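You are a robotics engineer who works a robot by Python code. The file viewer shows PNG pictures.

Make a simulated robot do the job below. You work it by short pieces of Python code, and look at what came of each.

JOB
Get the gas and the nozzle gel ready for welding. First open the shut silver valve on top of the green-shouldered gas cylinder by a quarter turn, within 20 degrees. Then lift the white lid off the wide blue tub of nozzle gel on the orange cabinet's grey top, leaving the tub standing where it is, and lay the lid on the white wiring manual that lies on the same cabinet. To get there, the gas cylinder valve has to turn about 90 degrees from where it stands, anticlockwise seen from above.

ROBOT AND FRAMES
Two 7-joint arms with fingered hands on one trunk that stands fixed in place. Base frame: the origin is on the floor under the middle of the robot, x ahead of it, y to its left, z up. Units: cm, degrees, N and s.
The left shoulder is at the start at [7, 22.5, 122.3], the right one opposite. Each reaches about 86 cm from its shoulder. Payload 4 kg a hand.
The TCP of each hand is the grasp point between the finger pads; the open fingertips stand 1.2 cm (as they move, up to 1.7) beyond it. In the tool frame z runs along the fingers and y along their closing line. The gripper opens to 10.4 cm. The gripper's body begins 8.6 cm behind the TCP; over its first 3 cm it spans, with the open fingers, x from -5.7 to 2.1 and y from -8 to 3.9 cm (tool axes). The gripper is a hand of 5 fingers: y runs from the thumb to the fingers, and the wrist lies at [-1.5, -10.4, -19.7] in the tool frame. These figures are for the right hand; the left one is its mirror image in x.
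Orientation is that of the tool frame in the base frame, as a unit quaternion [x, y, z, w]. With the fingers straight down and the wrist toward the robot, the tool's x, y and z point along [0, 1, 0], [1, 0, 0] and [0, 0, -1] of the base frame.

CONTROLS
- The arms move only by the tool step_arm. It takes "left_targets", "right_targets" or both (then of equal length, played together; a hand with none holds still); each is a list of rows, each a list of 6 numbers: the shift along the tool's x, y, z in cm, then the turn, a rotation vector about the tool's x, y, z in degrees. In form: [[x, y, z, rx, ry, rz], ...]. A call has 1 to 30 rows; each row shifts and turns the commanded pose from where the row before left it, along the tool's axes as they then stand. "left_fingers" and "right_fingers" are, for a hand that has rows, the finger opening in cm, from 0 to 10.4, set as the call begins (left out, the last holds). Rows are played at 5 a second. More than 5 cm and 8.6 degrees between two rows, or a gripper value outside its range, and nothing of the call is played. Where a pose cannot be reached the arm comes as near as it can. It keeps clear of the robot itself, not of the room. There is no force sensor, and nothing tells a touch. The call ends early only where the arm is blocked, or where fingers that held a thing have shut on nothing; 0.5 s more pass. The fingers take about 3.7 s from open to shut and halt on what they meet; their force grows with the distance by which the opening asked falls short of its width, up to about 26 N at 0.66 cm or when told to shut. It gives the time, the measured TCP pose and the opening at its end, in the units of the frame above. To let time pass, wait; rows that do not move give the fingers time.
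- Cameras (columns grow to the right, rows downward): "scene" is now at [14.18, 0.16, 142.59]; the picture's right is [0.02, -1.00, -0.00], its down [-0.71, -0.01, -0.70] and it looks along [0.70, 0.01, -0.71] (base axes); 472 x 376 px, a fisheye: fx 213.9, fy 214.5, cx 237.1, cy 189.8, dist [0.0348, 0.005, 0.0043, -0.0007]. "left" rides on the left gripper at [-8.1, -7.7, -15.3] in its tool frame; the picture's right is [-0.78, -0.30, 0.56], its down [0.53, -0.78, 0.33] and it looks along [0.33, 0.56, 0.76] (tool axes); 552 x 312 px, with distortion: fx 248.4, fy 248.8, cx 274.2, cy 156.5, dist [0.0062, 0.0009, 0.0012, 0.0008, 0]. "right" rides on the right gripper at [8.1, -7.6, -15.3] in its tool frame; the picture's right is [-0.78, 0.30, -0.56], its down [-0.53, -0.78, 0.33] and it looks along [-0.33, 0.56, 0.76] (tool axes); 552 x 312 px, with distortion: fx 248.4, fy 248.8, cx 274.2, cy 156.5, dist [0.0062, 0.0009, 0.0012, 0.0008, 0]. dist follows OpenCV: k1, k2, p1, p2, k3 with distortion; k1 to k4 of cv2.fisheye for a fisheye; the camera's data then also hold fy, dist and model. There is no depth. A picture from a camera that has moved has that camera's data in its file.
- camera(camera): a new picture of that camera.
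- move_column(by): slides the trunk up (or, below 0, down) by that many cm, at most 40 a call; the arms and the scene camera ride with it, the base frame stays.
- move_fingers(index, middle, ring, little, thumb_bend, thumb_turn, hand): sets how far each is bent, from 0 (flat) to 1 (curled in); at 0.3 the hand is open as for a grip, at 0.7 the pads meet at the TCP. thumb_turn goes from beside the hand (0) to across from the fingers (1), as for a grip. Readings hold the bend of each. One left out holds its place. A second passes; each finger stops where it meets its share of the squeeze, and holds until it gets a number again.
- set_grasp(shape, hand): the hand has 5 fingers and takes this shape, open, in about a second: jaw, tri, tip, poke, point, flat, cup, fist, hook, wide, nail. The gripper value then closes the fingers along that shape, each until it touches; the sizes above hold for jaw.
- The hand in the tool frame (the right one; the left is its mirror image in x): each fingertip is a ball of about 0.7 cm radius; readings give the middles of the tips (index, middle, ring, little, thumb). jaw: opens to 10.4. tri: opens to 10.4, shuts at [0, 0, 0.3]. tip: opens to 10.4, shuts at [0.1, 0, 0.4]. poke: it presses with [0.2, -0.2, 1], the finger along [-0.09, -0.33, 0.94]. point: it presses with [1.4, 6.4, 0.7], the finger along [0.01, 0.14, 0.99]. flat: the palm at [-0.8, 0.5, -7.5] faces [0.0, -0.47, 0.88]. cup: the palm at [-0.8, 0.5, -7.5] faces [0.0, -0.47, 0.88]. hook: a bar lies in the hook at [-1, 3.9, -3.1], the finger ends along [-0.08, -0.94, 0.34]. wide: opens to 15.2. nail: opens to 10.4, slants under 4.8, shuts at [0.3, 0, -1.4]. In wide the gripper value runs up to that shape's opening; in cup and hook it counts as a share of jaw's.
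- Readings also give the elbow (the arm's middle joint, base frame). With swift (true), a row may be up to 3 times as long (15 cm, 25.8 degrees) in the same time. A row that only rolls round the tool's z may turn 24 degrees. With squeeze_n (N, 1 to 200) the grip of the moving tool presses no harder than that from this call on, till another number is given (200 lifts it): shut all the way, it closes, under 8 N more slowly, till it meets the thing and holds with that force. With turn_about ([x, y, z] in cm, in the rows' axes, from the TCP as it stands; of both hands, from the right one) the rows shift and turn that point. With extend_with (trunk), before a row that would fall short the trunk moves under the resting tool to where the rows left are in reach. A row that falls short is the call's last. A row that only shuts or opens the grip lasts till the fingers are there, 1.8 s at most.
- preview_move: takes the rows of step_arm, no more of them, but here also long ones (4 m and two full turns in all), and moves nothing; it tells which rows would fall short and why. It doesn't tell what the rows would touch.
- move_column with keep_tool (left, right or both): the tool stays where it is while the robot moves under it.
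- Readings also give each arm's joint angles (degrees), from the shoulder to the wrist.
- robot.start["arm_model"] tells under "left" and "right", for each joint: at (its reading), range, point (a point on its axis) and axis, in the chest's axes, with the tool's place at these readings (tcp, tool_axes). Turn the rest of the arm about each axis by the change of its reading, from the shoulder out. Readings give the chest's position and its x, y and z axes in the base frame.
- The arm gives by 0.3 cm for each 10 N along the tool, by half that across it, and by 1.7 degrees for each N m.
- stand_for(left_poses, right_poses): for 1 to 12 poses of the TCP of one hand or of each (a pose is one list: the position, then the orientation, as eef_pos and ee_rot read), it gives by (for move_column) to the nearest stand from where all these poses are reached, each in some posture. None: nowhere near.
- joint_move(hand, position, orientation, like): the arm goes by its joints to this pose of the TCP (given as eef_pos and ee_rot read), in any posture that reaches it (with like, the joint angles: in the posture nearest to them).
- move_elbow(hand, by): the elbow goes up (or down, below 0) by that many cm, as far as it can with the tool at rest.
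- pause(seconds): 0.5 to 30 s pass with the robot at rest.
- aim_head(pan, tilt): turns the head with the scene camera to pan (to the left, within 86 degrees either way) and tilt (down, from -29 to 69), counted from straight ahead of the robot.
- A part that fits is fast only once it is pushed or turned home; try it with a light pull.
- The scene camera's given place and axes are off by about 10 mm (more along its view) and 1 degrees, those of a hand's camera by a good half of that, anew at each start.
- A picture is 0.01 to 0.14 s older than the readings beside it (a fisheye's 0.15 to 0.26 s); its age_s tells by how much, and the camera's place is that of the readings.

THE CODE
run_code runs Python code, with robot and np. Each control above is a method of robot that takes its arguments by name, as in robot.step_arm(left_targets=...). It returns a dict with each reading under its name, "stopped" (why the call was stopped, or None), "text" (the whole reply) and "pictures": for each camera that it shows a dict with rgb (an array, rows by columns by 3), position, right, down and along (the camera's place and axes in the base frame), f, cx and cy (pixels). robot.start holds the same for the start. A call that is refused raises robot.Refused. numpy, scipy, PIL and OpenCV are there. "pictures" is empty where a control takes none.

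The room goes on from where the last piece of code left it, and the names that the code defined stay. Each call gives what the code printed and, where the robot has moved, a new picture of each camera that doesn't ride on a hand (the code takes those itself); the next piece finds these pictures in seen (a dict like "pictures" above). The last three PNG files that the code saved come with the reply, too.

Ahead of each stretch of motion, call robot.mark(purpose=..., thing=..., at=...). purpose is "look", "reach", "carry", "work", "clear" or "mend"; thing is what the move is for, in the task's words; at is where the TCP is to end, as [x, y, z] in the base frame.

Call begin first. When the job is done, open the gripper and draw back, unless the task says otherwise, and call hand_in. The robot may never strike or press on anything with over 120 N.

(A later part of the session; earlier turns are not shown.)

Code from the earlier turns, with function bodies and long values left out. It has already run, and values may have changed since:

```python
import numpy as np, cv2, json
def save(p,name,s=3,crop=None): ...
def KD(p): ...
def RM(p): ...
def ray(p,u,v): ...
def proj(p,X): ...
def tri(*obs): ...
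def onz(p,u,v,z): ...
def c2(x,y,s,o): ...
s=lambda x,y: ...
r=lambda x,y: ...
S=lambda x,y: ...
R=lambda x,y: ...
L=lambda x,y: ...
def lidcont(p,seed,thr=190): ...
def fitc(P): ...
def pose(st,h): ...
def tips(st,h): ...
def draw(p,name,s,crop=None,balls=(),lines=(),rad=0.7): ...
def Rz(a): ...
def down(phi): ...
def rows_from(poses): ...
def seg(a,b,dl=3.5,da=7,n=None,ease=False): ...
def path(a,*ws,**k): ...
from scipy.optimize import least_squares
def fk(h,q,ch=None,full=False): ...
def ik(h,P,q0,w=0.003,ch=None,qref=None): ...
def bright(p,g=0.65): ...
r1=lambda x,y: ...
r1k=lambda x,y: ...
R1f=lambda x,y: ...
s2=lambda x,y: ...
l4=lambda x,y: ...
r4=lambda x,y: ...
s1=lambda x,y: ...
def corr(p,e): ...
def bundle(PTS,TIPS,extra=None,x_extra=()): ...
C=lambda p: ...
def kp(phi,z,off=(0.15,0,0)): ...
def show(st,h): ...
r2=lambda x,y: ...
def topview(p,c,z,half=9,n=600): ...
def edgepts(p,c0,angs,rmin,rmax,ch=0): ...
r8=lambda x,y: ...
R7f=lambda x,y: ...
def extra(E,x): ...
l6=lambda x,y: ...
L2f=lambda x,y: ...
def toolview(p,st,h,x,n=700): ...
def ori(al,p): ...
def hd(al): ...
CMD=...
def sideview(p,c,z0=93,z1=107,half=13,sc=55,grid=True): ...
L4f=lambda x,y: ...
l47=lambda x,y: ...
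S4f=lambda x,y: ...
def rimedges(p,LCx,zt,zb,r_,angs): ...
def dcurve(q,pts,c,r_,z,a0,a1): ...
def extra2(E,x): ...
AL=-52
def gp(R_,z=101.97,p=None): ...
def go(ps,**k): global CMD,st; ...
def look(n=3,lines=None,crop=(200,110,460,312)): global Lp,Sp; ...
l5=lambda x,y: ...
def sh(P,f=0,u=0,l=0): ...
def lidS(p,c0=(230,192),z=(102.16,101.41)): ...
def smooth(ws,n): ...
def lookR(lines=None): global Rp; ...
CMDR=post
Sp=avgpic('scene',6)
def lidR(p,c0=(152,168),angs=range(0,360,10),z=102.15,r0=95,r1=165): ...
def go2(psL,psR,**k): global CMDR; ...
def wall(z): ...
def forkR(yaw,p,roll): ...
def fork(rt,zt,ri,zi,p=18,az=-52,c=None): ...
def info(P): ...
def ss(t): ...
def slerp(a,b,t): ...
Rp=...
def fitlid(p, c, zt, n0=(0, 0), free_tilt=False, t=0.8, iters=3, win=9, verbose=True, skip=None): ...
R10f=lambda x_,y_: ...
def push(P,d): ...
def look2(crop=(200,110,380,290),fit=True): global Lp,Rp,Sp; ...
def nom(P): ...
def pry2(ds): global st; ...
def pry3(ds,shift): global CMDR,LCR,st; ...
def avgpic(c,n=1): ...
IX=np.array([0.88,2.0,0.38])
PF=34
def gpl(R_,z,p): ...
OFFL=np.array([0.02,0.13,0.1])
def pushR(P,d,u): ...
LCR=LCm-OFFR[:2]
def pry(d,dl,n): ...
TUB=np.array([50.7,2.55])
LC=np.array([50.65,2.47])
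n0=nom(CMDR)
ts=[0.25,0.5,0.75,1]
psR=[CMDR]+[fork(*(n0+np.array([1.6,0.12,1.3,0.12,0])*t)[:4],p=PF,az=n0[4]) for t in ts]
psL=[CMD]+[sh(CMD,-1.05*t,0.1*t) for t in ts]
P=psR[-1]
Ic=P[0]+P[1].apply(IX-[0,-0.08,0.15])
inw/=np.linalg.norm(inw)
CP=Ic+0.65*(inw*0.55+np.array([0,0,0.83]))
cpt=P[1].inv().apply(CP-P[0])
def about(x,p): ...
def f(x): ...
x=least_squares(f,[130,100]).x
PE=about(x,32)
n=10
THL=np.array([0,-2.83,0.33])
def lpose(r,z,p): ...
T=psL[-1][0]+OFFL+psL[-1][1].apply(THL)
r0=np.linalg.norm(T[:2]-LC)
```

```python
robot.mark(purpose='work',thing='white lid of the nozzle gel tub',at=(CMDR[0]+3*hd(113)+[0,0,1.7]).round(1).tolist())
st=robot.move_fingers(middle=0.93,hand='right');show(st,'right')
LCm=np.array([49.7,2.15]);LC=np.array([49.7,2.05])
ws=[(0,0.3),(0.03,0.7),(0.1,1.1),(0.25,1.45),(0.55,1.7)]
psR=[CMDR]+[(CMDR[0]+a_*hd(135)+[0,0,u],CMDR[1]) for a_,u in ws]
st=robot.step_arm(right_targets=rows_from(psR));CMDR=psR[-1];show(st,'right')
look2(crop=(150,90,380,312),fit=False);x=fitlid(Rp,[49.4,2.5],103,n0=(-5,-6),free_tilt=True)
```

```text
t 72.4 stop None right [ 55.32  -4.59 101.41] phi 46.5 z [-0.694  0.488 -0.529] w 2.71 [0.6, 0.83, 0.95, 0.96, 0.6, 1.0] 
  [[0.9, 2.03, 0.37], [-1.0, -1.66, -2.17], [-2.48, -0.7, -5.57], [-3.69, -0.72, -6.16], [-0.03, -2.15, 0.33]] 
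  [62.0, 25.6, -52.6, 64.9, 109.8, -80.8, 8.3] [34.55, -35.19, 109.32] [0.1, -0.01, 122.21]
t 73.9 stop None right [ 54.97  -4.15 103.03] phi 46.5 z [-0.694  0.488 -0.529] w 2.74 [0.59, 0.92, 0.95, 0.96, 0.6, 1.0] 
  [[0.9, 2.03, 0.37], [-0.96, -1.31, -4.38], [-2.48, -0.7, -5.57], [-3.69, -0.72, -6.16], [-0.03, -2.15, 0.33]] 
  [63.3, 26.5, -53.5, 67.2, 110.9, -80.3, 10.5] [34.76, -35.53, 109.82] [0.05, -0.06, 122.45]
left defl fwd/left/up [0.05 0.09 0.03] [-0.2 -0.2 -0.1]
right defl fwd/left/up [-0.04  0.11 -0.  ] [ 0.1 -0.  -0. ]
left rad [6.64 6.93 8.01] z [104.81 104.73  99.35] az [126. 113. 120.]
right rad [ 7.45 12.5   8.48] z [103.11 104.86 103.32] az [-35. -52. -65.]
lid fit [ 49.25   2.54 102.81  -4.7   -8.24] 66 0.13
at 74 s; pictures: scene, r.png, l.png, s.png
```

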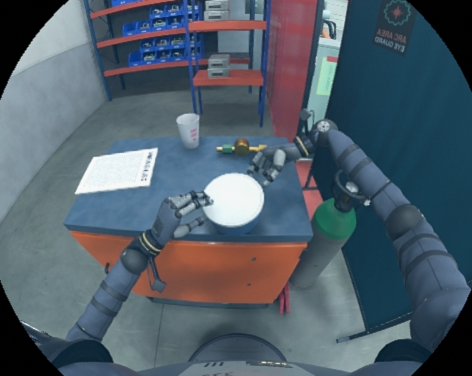

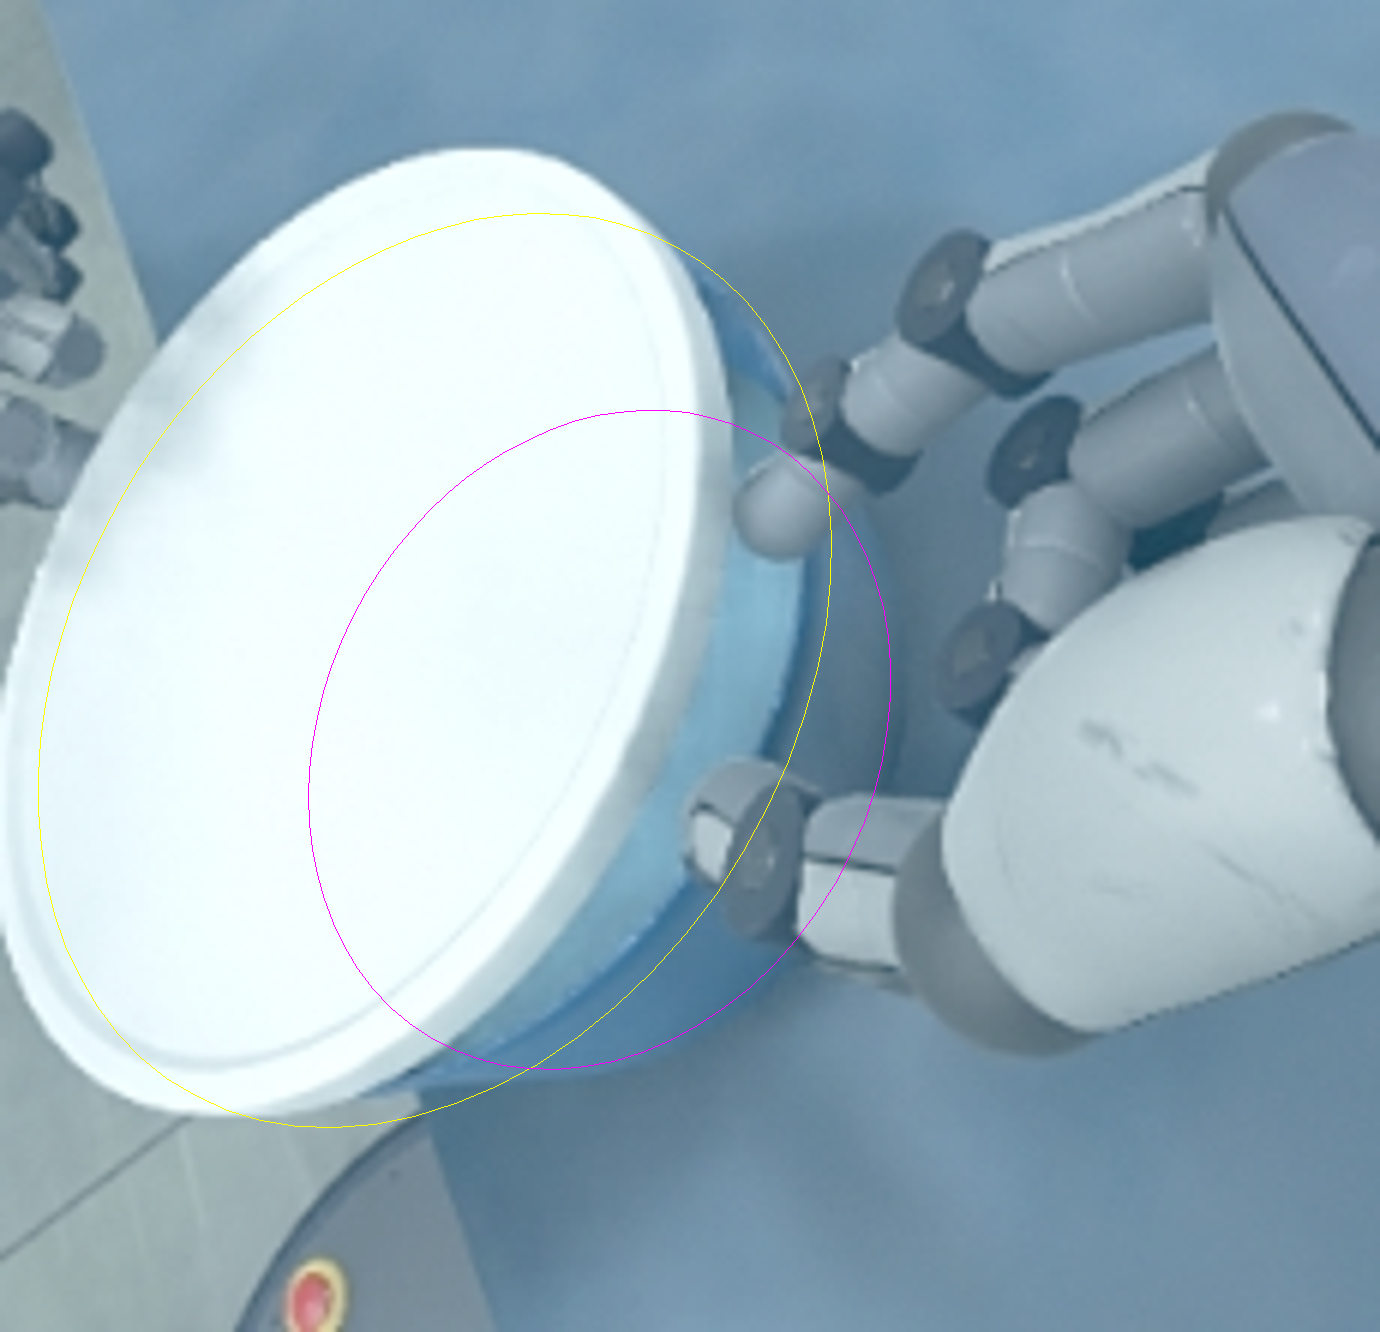

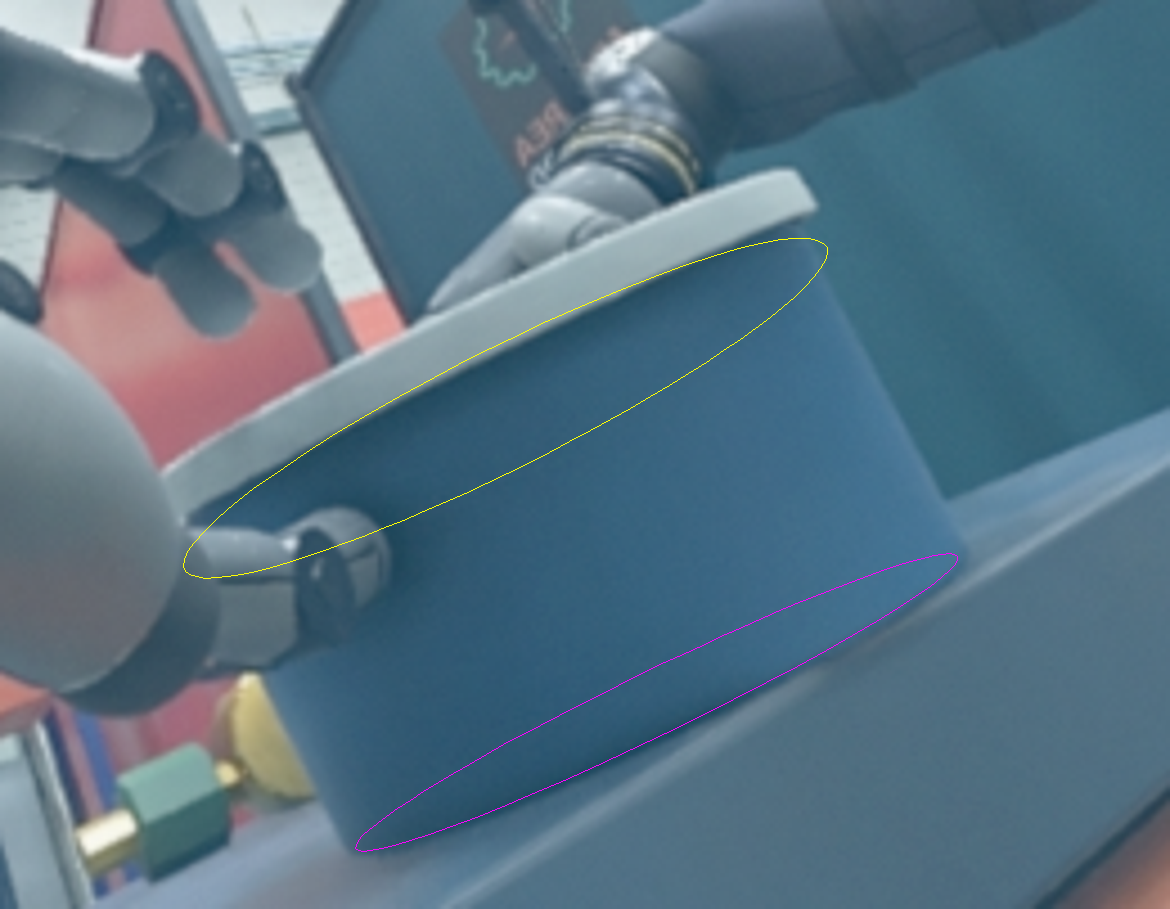

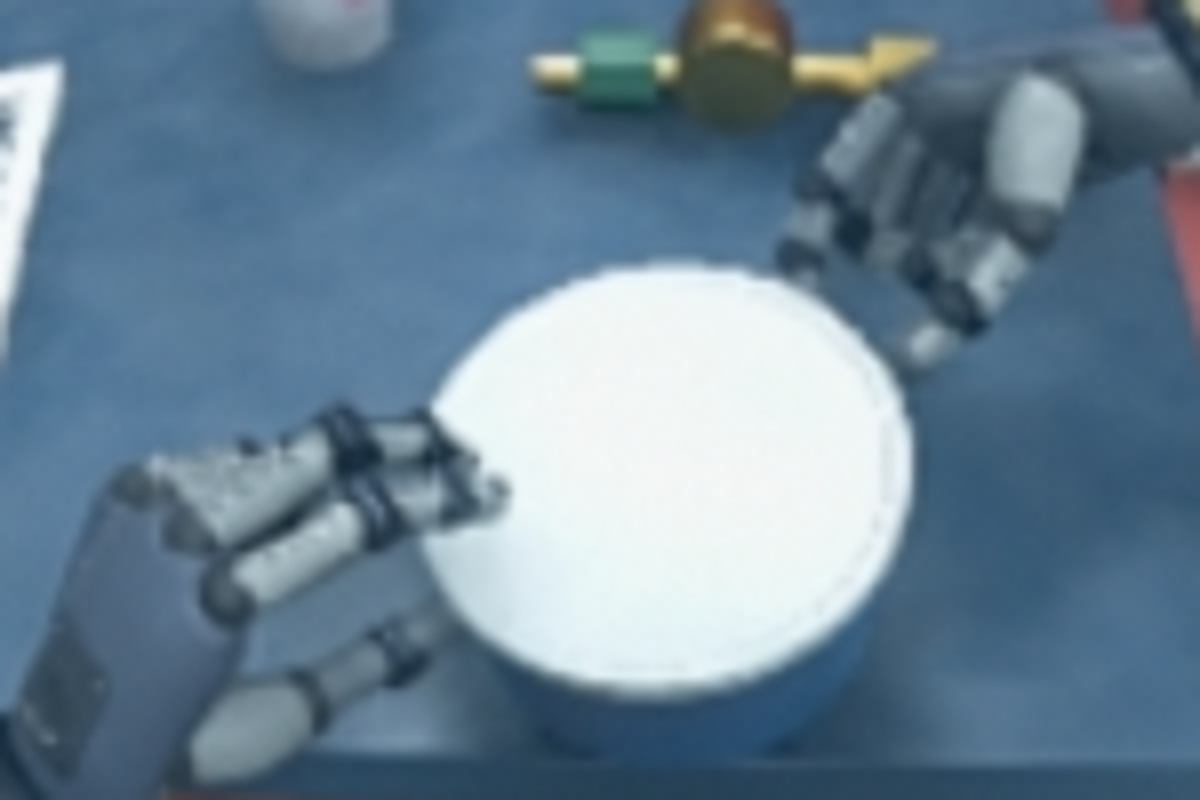

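```python
psR=[CMDR]+[(CMDR[0]+a_*hd(106)+[0,0,u],CMDR[1]) for a_,u in [(0.3,0),(0.75,0),(1.25,-0.05),(1.75,-0.15),(2.2,-0.25),(2.5,-0.35)]]
st=robot.step_arm(right_targets=rows_from(psR));CMDR=psR[-1];show(st,'right')
look2(crop=(130,90,360,312),fit=False);x=fitlid(Rp,[47.9,4.5],102.6,n0=(-6.5,-6),free_tilt=True);xs=fitlid(Sp,x[:2],x[2],n0=x[3:],free_tilt=False)
T=tips(st,'left')[[0,1,4]];print(np.linalg.norm(T[:,:2]-x[:2],axis=1),x[:2]-LCm)
```

```text
t 75.4 stop None right [ 54.36  -1.73 102.69] phi 46.6 z [-0.695  0.488 -0.528] w 2.74 [0.59, 0.93, 0.95, 0.96, 0.6, 1.0] 
  [[0.9, 2.03, 0.37], [-0.89, -1.31, -4.53], [-2.48, -0.7, -5.57], [-3.69, -0.72, -6.16], [-0.03, -2.15, 0.33]] 
  [62.7, 24.7, -54.1, 68.9, 109.4, -78.0, 12.8] [34.62, -34.7, 109.48] [0.05, -0.05, 122.45]
left defl fwd/left/up [0.05 0.11 0.03] [-0.2 -0.2 -0.1]
right defl fwd/left/up [-0.    0.18  0.01] [ 0.2  0.1 -0. ]
left rad [6.64 6.93 8.02] z [104.81 104.73  99.35] az [126. 113. 120.]
right rad [ 5.81 10.35  6.05] z [102.77 104.65 102.98] az [-18. -46. -60.]
lid fit [ 47.62   4.43 102.33  -5.48  -7.88] 73 0.3
lid fit [ 47.98   3.95 102.32  -5.48  -7.88] 70 0.31
[3.58954311 4.15962223 5.04112486] [-2.07945928  2.27917805]
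at 75 s; pictures: scene, r.png, l.png, s.png
```

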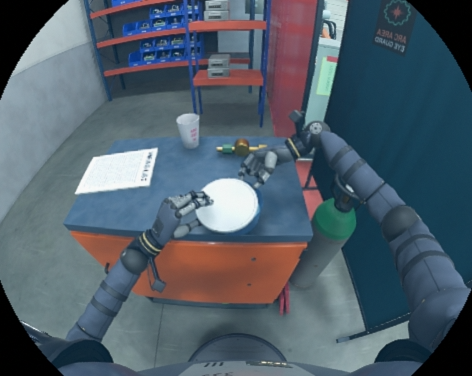

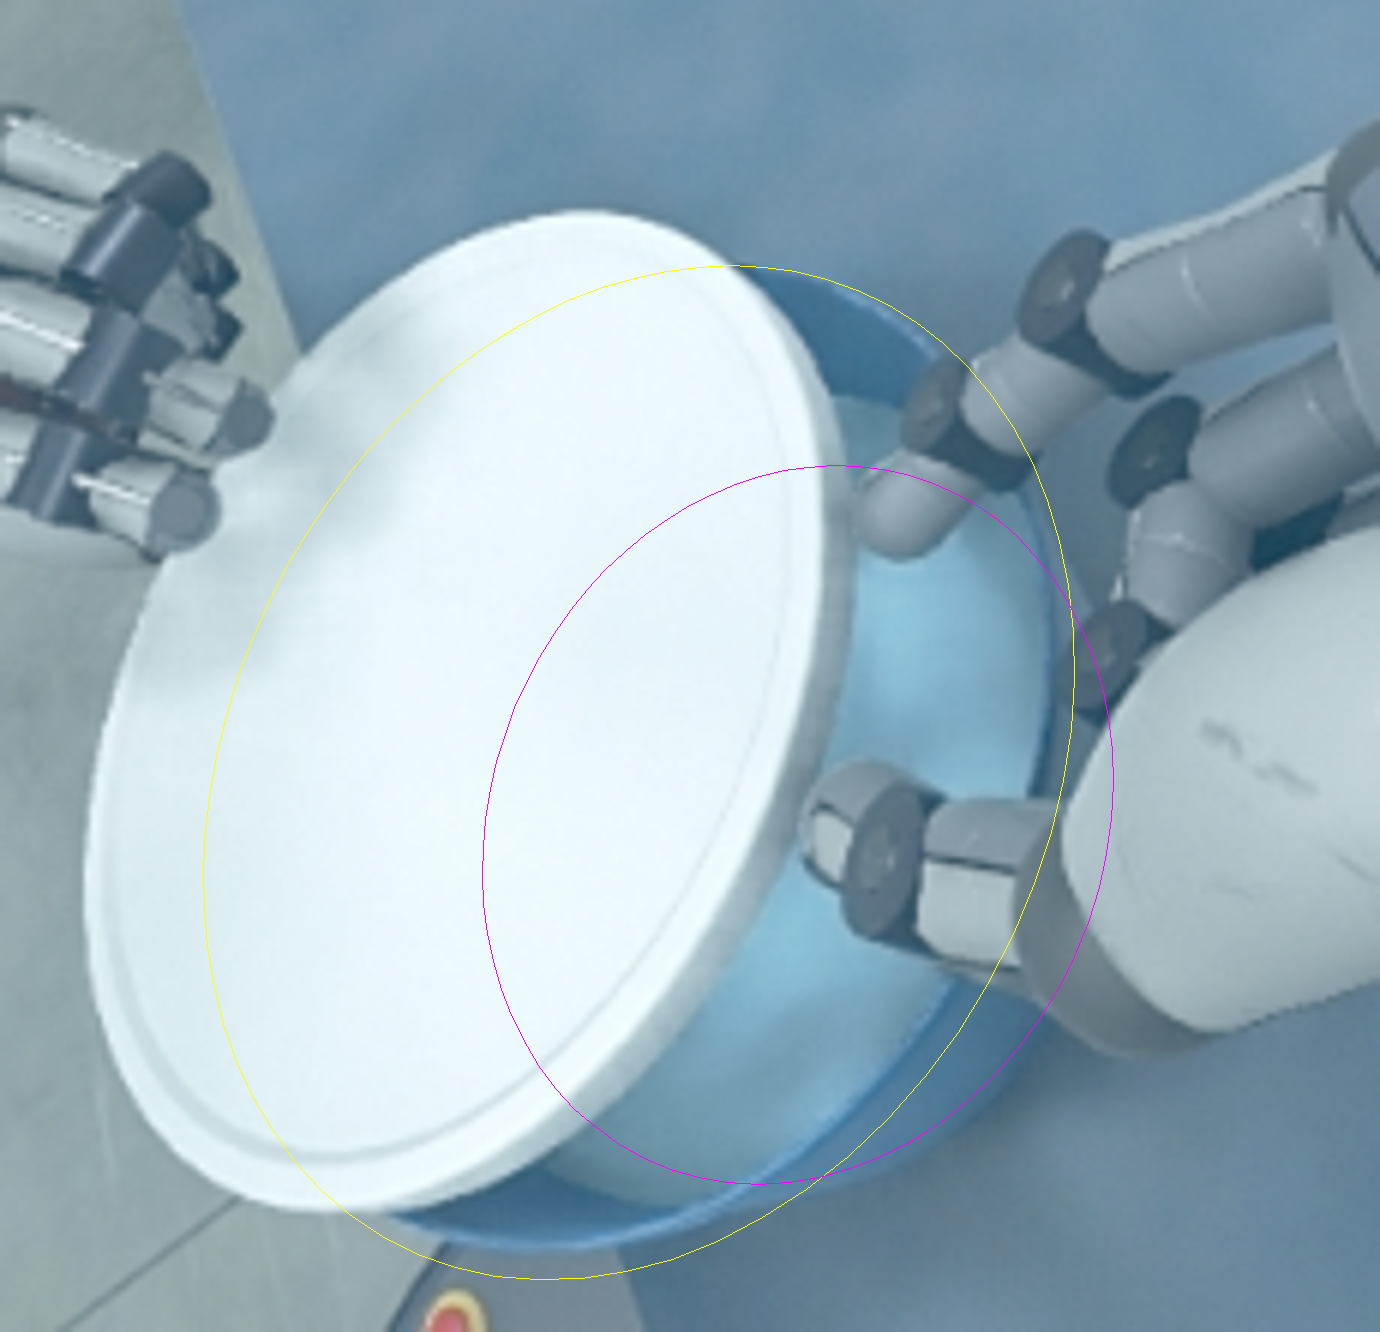

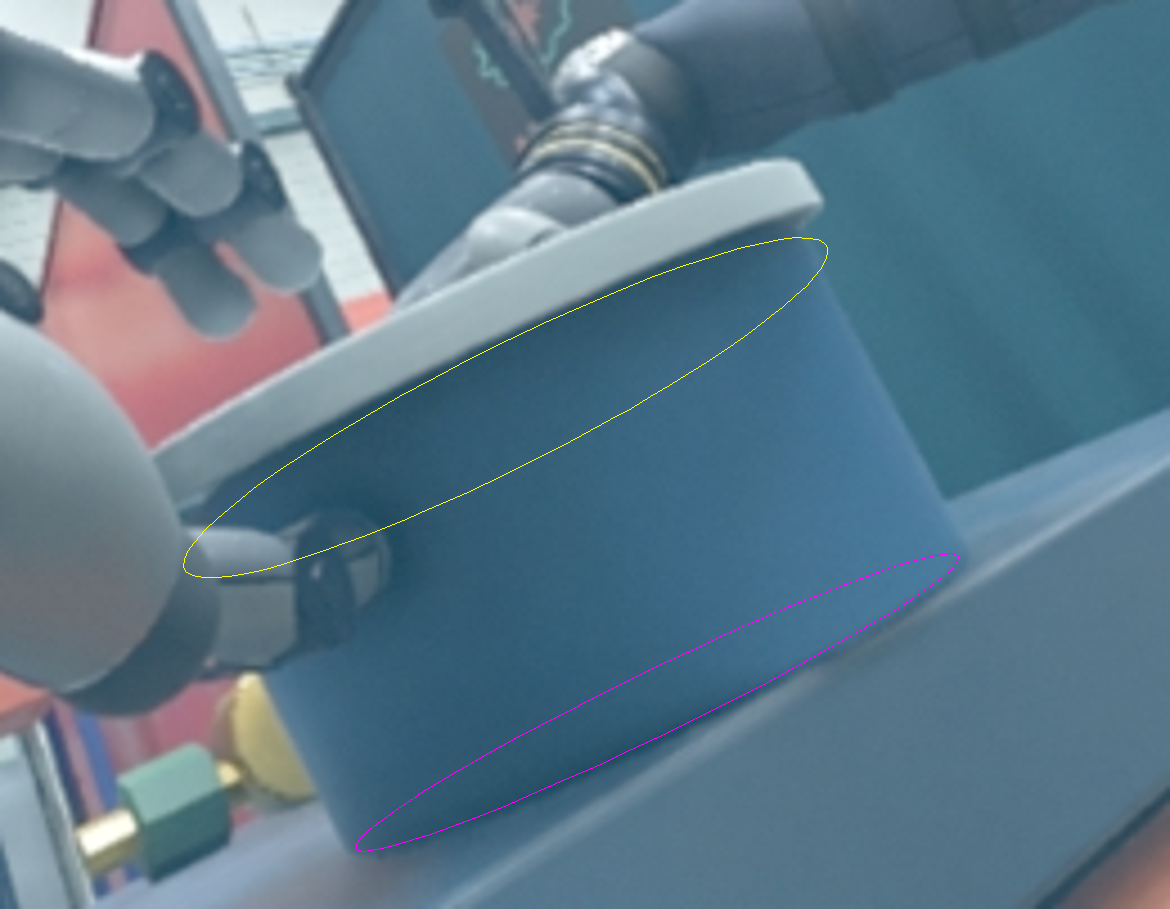

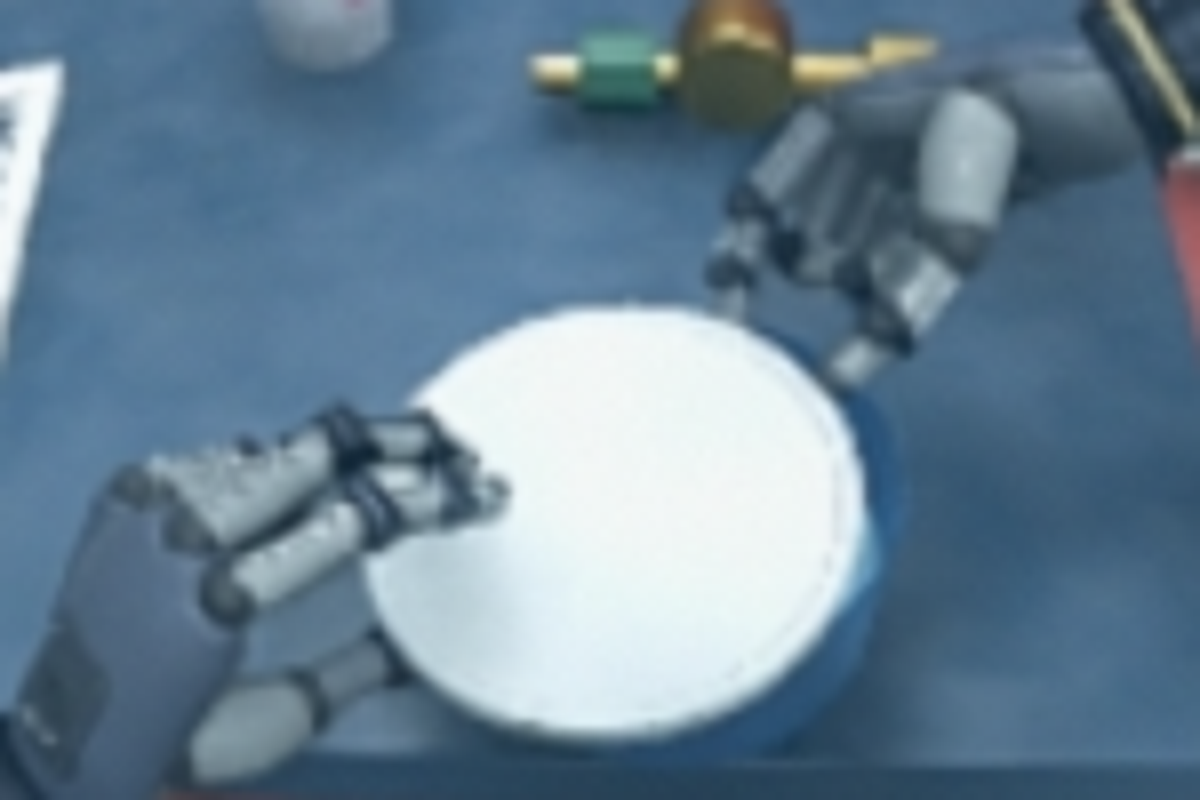

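```python
robot.mark(purpose='reach',thing='white lid of the nozzle gel tub',at=sh(CMD,-0.8,0.15,-1.0)[0].round(1).tolist())
go([CMD,sh(CMD,-0.35,0,-0.35),sh(CMD,-0.7,0.05,-0.75),sh(CMD,-0.8,0.15,-1.0)],left_fingers=3.2,squeeze_n=12)
go([CMD,CMD],left_fingers=0)
look2(crop=(130,90,360,312),fit=False);x=fitlid(Rp,[47.7,4.4],102.8,n0=(-3,-4),free_tilt=True)
T=tips(st,'left')[[0,1,4]];print(np.linalg.norm(T[:,:2]-x[:2],axis=1),x[:2]-LCm)
```

```text
t 76.4 stop None left [ 44.45   8.71 102.37] phi -52.2 z [ 0.602 -0.772 -0.205] w 3.05 [0.57, 0.58, 0.95, 0.96, 0.58, 1.0] 
  [[-0.79, 2.4, 0.4], [0.94, 2.29, 0.47], [2.5, -0.77, -5.64], [3.63, -0.74, -6.22], [0.0, -2.34, 0.3]] 
  [-9.8, 30.8, -14.1, 117.2, -25.7, 31.2, 60.2] [3.9, 39.13, 94.22] [0.05, -0.06, 122.45]
cmd [ 44.43   8.65 102.19]
t 78.3 stop None left [ 44.4    8.8  102.49] phi -53.0 z [ 0.602 -0.774 -0.195] w 0.3 [0.69, 0.69, 0.98, 0.99, 0.68, 1.0] 
  [[-0.93, 0.82, 0.38], [0.82, 0.83, 0.5], [2.49, -0.66, -5.93], [3.58, -0.78, -6.46], [-0.11, -0.65, 0.24]] 
  [-9.8, 30.4, -14.0, 117.1, -25.5, 31.7, 60.0] [4.05, 38.91, 93.67] [0.03, -0.06, 122.45]
cmd [ 44.43   8.65 102.19]
left defl fwd/left/up [-0.05 -0.03  0.2 ] [-0.5 -0.6 -0.1]
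right defl fwd/left/up [0.02 0.16 0.02] [ 0.2 -0.1 -0.1]
left rad [8.04 7.88 8.4 ] z [103.22 103.21 101.81] az [135. 123. 129.]
right rad [ 5.82 10.37  6.07] z [102.78 104.67 102.99] az [-18. -46. -60.]
lid fit [ 47.65   4.31 102.48  -1.38  -0.7 ] 70 0.34
[5.06377665 4.99276319 5.43427628] [-2.05013644  2.1566734 ]
at 78 s; pictures: scene, r.png, l.png, s.png
```

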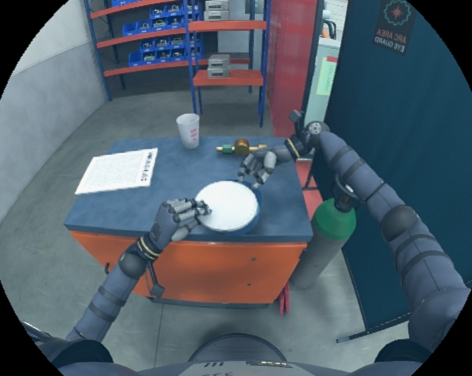

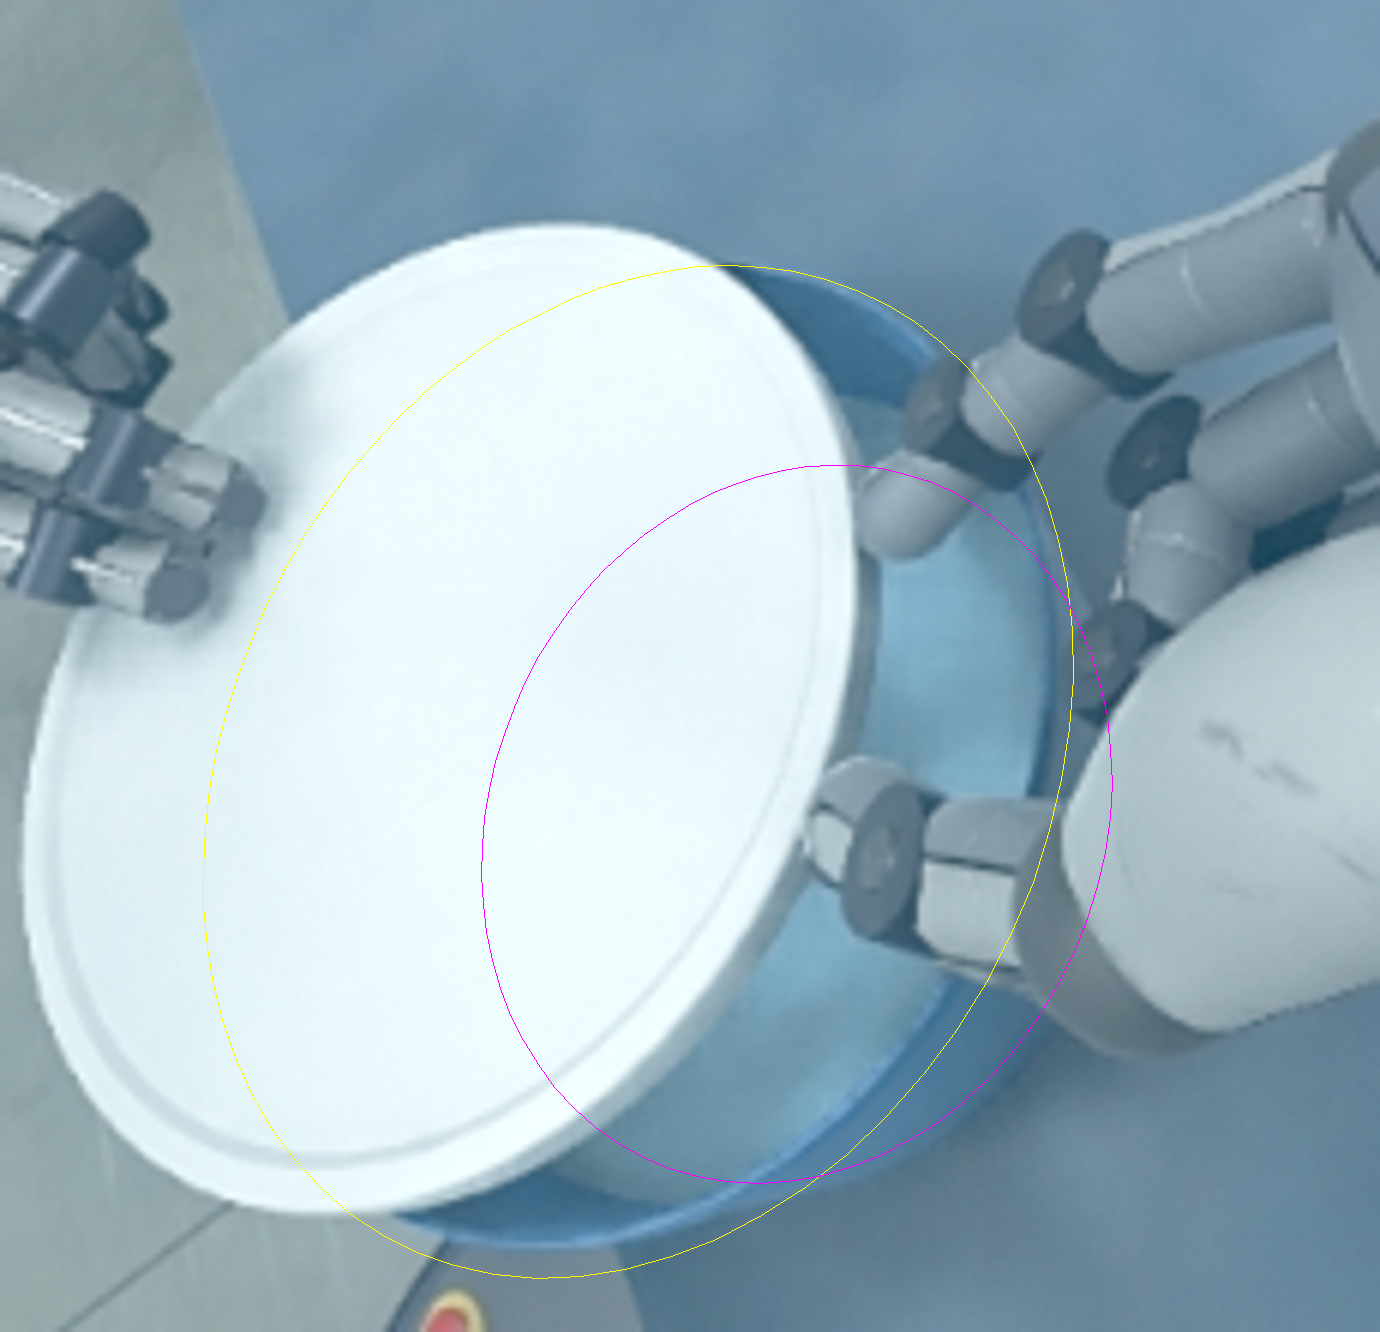

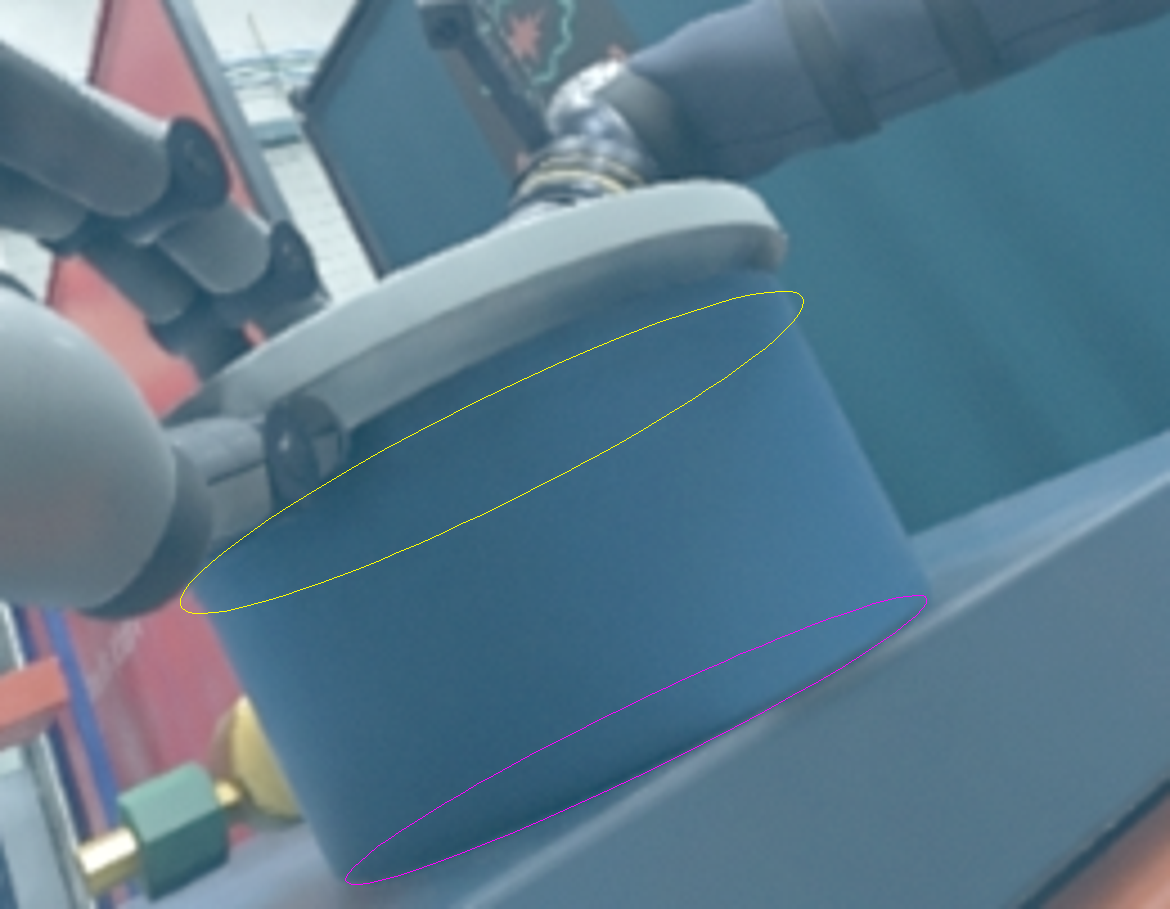

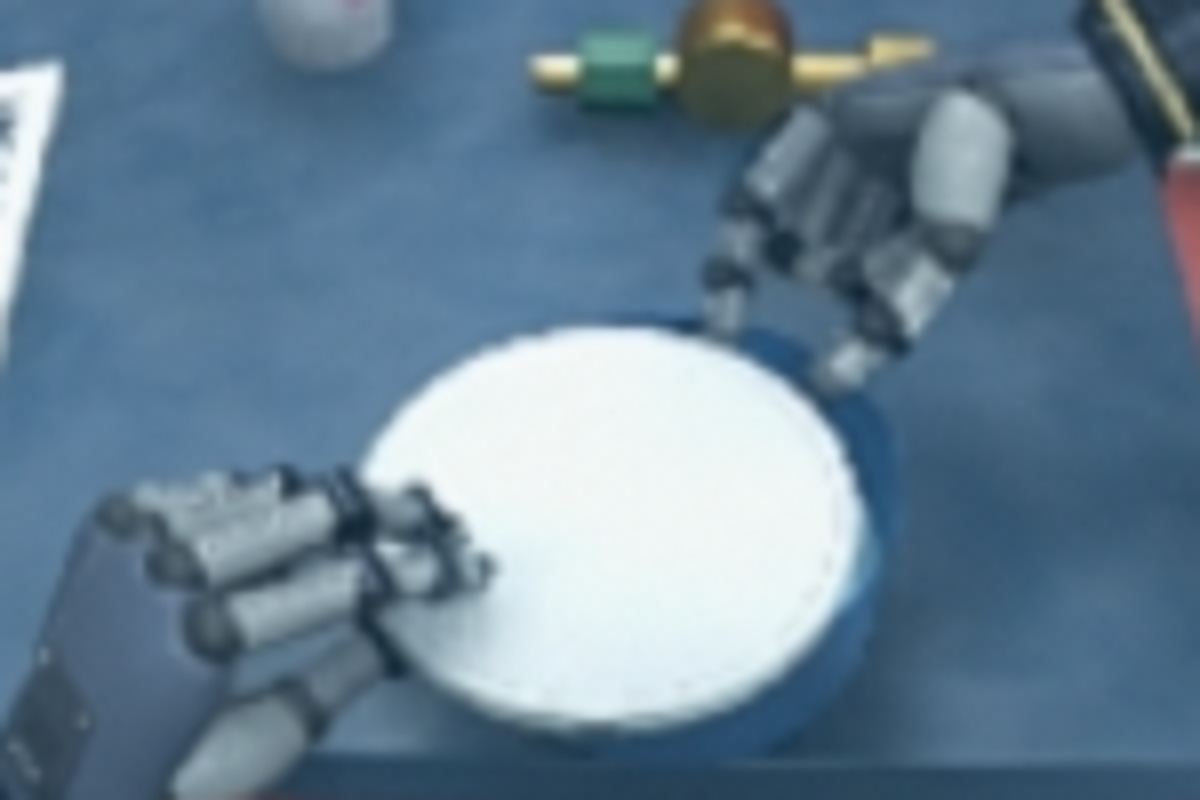

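```python
robot.mark(purpose='carry',thing='white lid of the nozzle gel tub',at=[63,46,98])
fr=[0.6,1.5,2.4,3.1,3.6,3.9,4,4,4];ur=[0.2,0.6,1.1,1.6,2.0,2.3,2.5,2.5,2.5]
ul=[0,0.05,0.4,1.1,2.0,3.1,4.3,5.4,6.2]
go2([CMD]+[sh(CMD,0,u) for u in ul],[CMDR]+[sh(CMDR,f_,u) for f_,u in zip(fr,ur)],squeeze_n=18)
look2(crop=(100,60,360,312),fit=False);x=fitlid(Sp,[47.7,4.4],107.3,n0=(10,8),free_tilt=True)
```

```text
t 80.6 stop None left [ 44.51   8.8  108.49] phi -52.1 z [ 0.602 -0.771 -0.208] w 0.14 [0.7, 0.71, 1.0, 1.0, 0.69, 1.0] 
  [[-0.76, 0.57, 0.39], [1.2, 0.53, 0.45], [2.52, -0.41, -6.49], [3.72, -0.5, -7.14], [-0.06, -0.76, 0.27]] 
  [-5.6, 36.9, -14.7, 125.9, -24.2, 20.8, 66.0] [6.39, 41.81, 95.78] [0.06, -0.07, 122.45]
cmd [ 44.43   8.65 108.39]
t 80.6 stop None right [ 56.76  -4.91 105.26] phi 46.5 z [-0.694  0.489 -0.529] w 2.74 [0.59, 0.93, 0.95, 0.96, 0.6, 1.0] 
  [[0.9, 2.03, 0.37], [-0.89, -1.31, -4.53], [-2.48, -0.7, -5.57], [-3.69, -0.72, -6.16], [-0.03, -2.15, 0.33]] 
  [66.6, 24.6, -52.3, 61.7, 111.1, -83.7, 9.5] [35.79, -34.6, 111.41] [0.06, -0.07, 122.45]
cmdR [ 56.64  -4.75 105.13]
left defl fwd/left/up [0.02 0.06 0.  ] [ 0. -0.  0.]
right defl fwd/left/up [-0.02  0.12  0.08] [ 0.2 -0.1 -0.1]
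left rad [7.97 7.98 8.33] z [108.97 108.92 107.69] az [133. 119. 128.]
right rad [ 9.37 14.31 10.01] z [105.34 107.23 105.55] az [-32. -48. -57.]
lid fit [ 47.74   4.38 107.27   5.93  13.32] 68 0.23
at 81 s; pictures: scene, r.png, l.png, s.png
```

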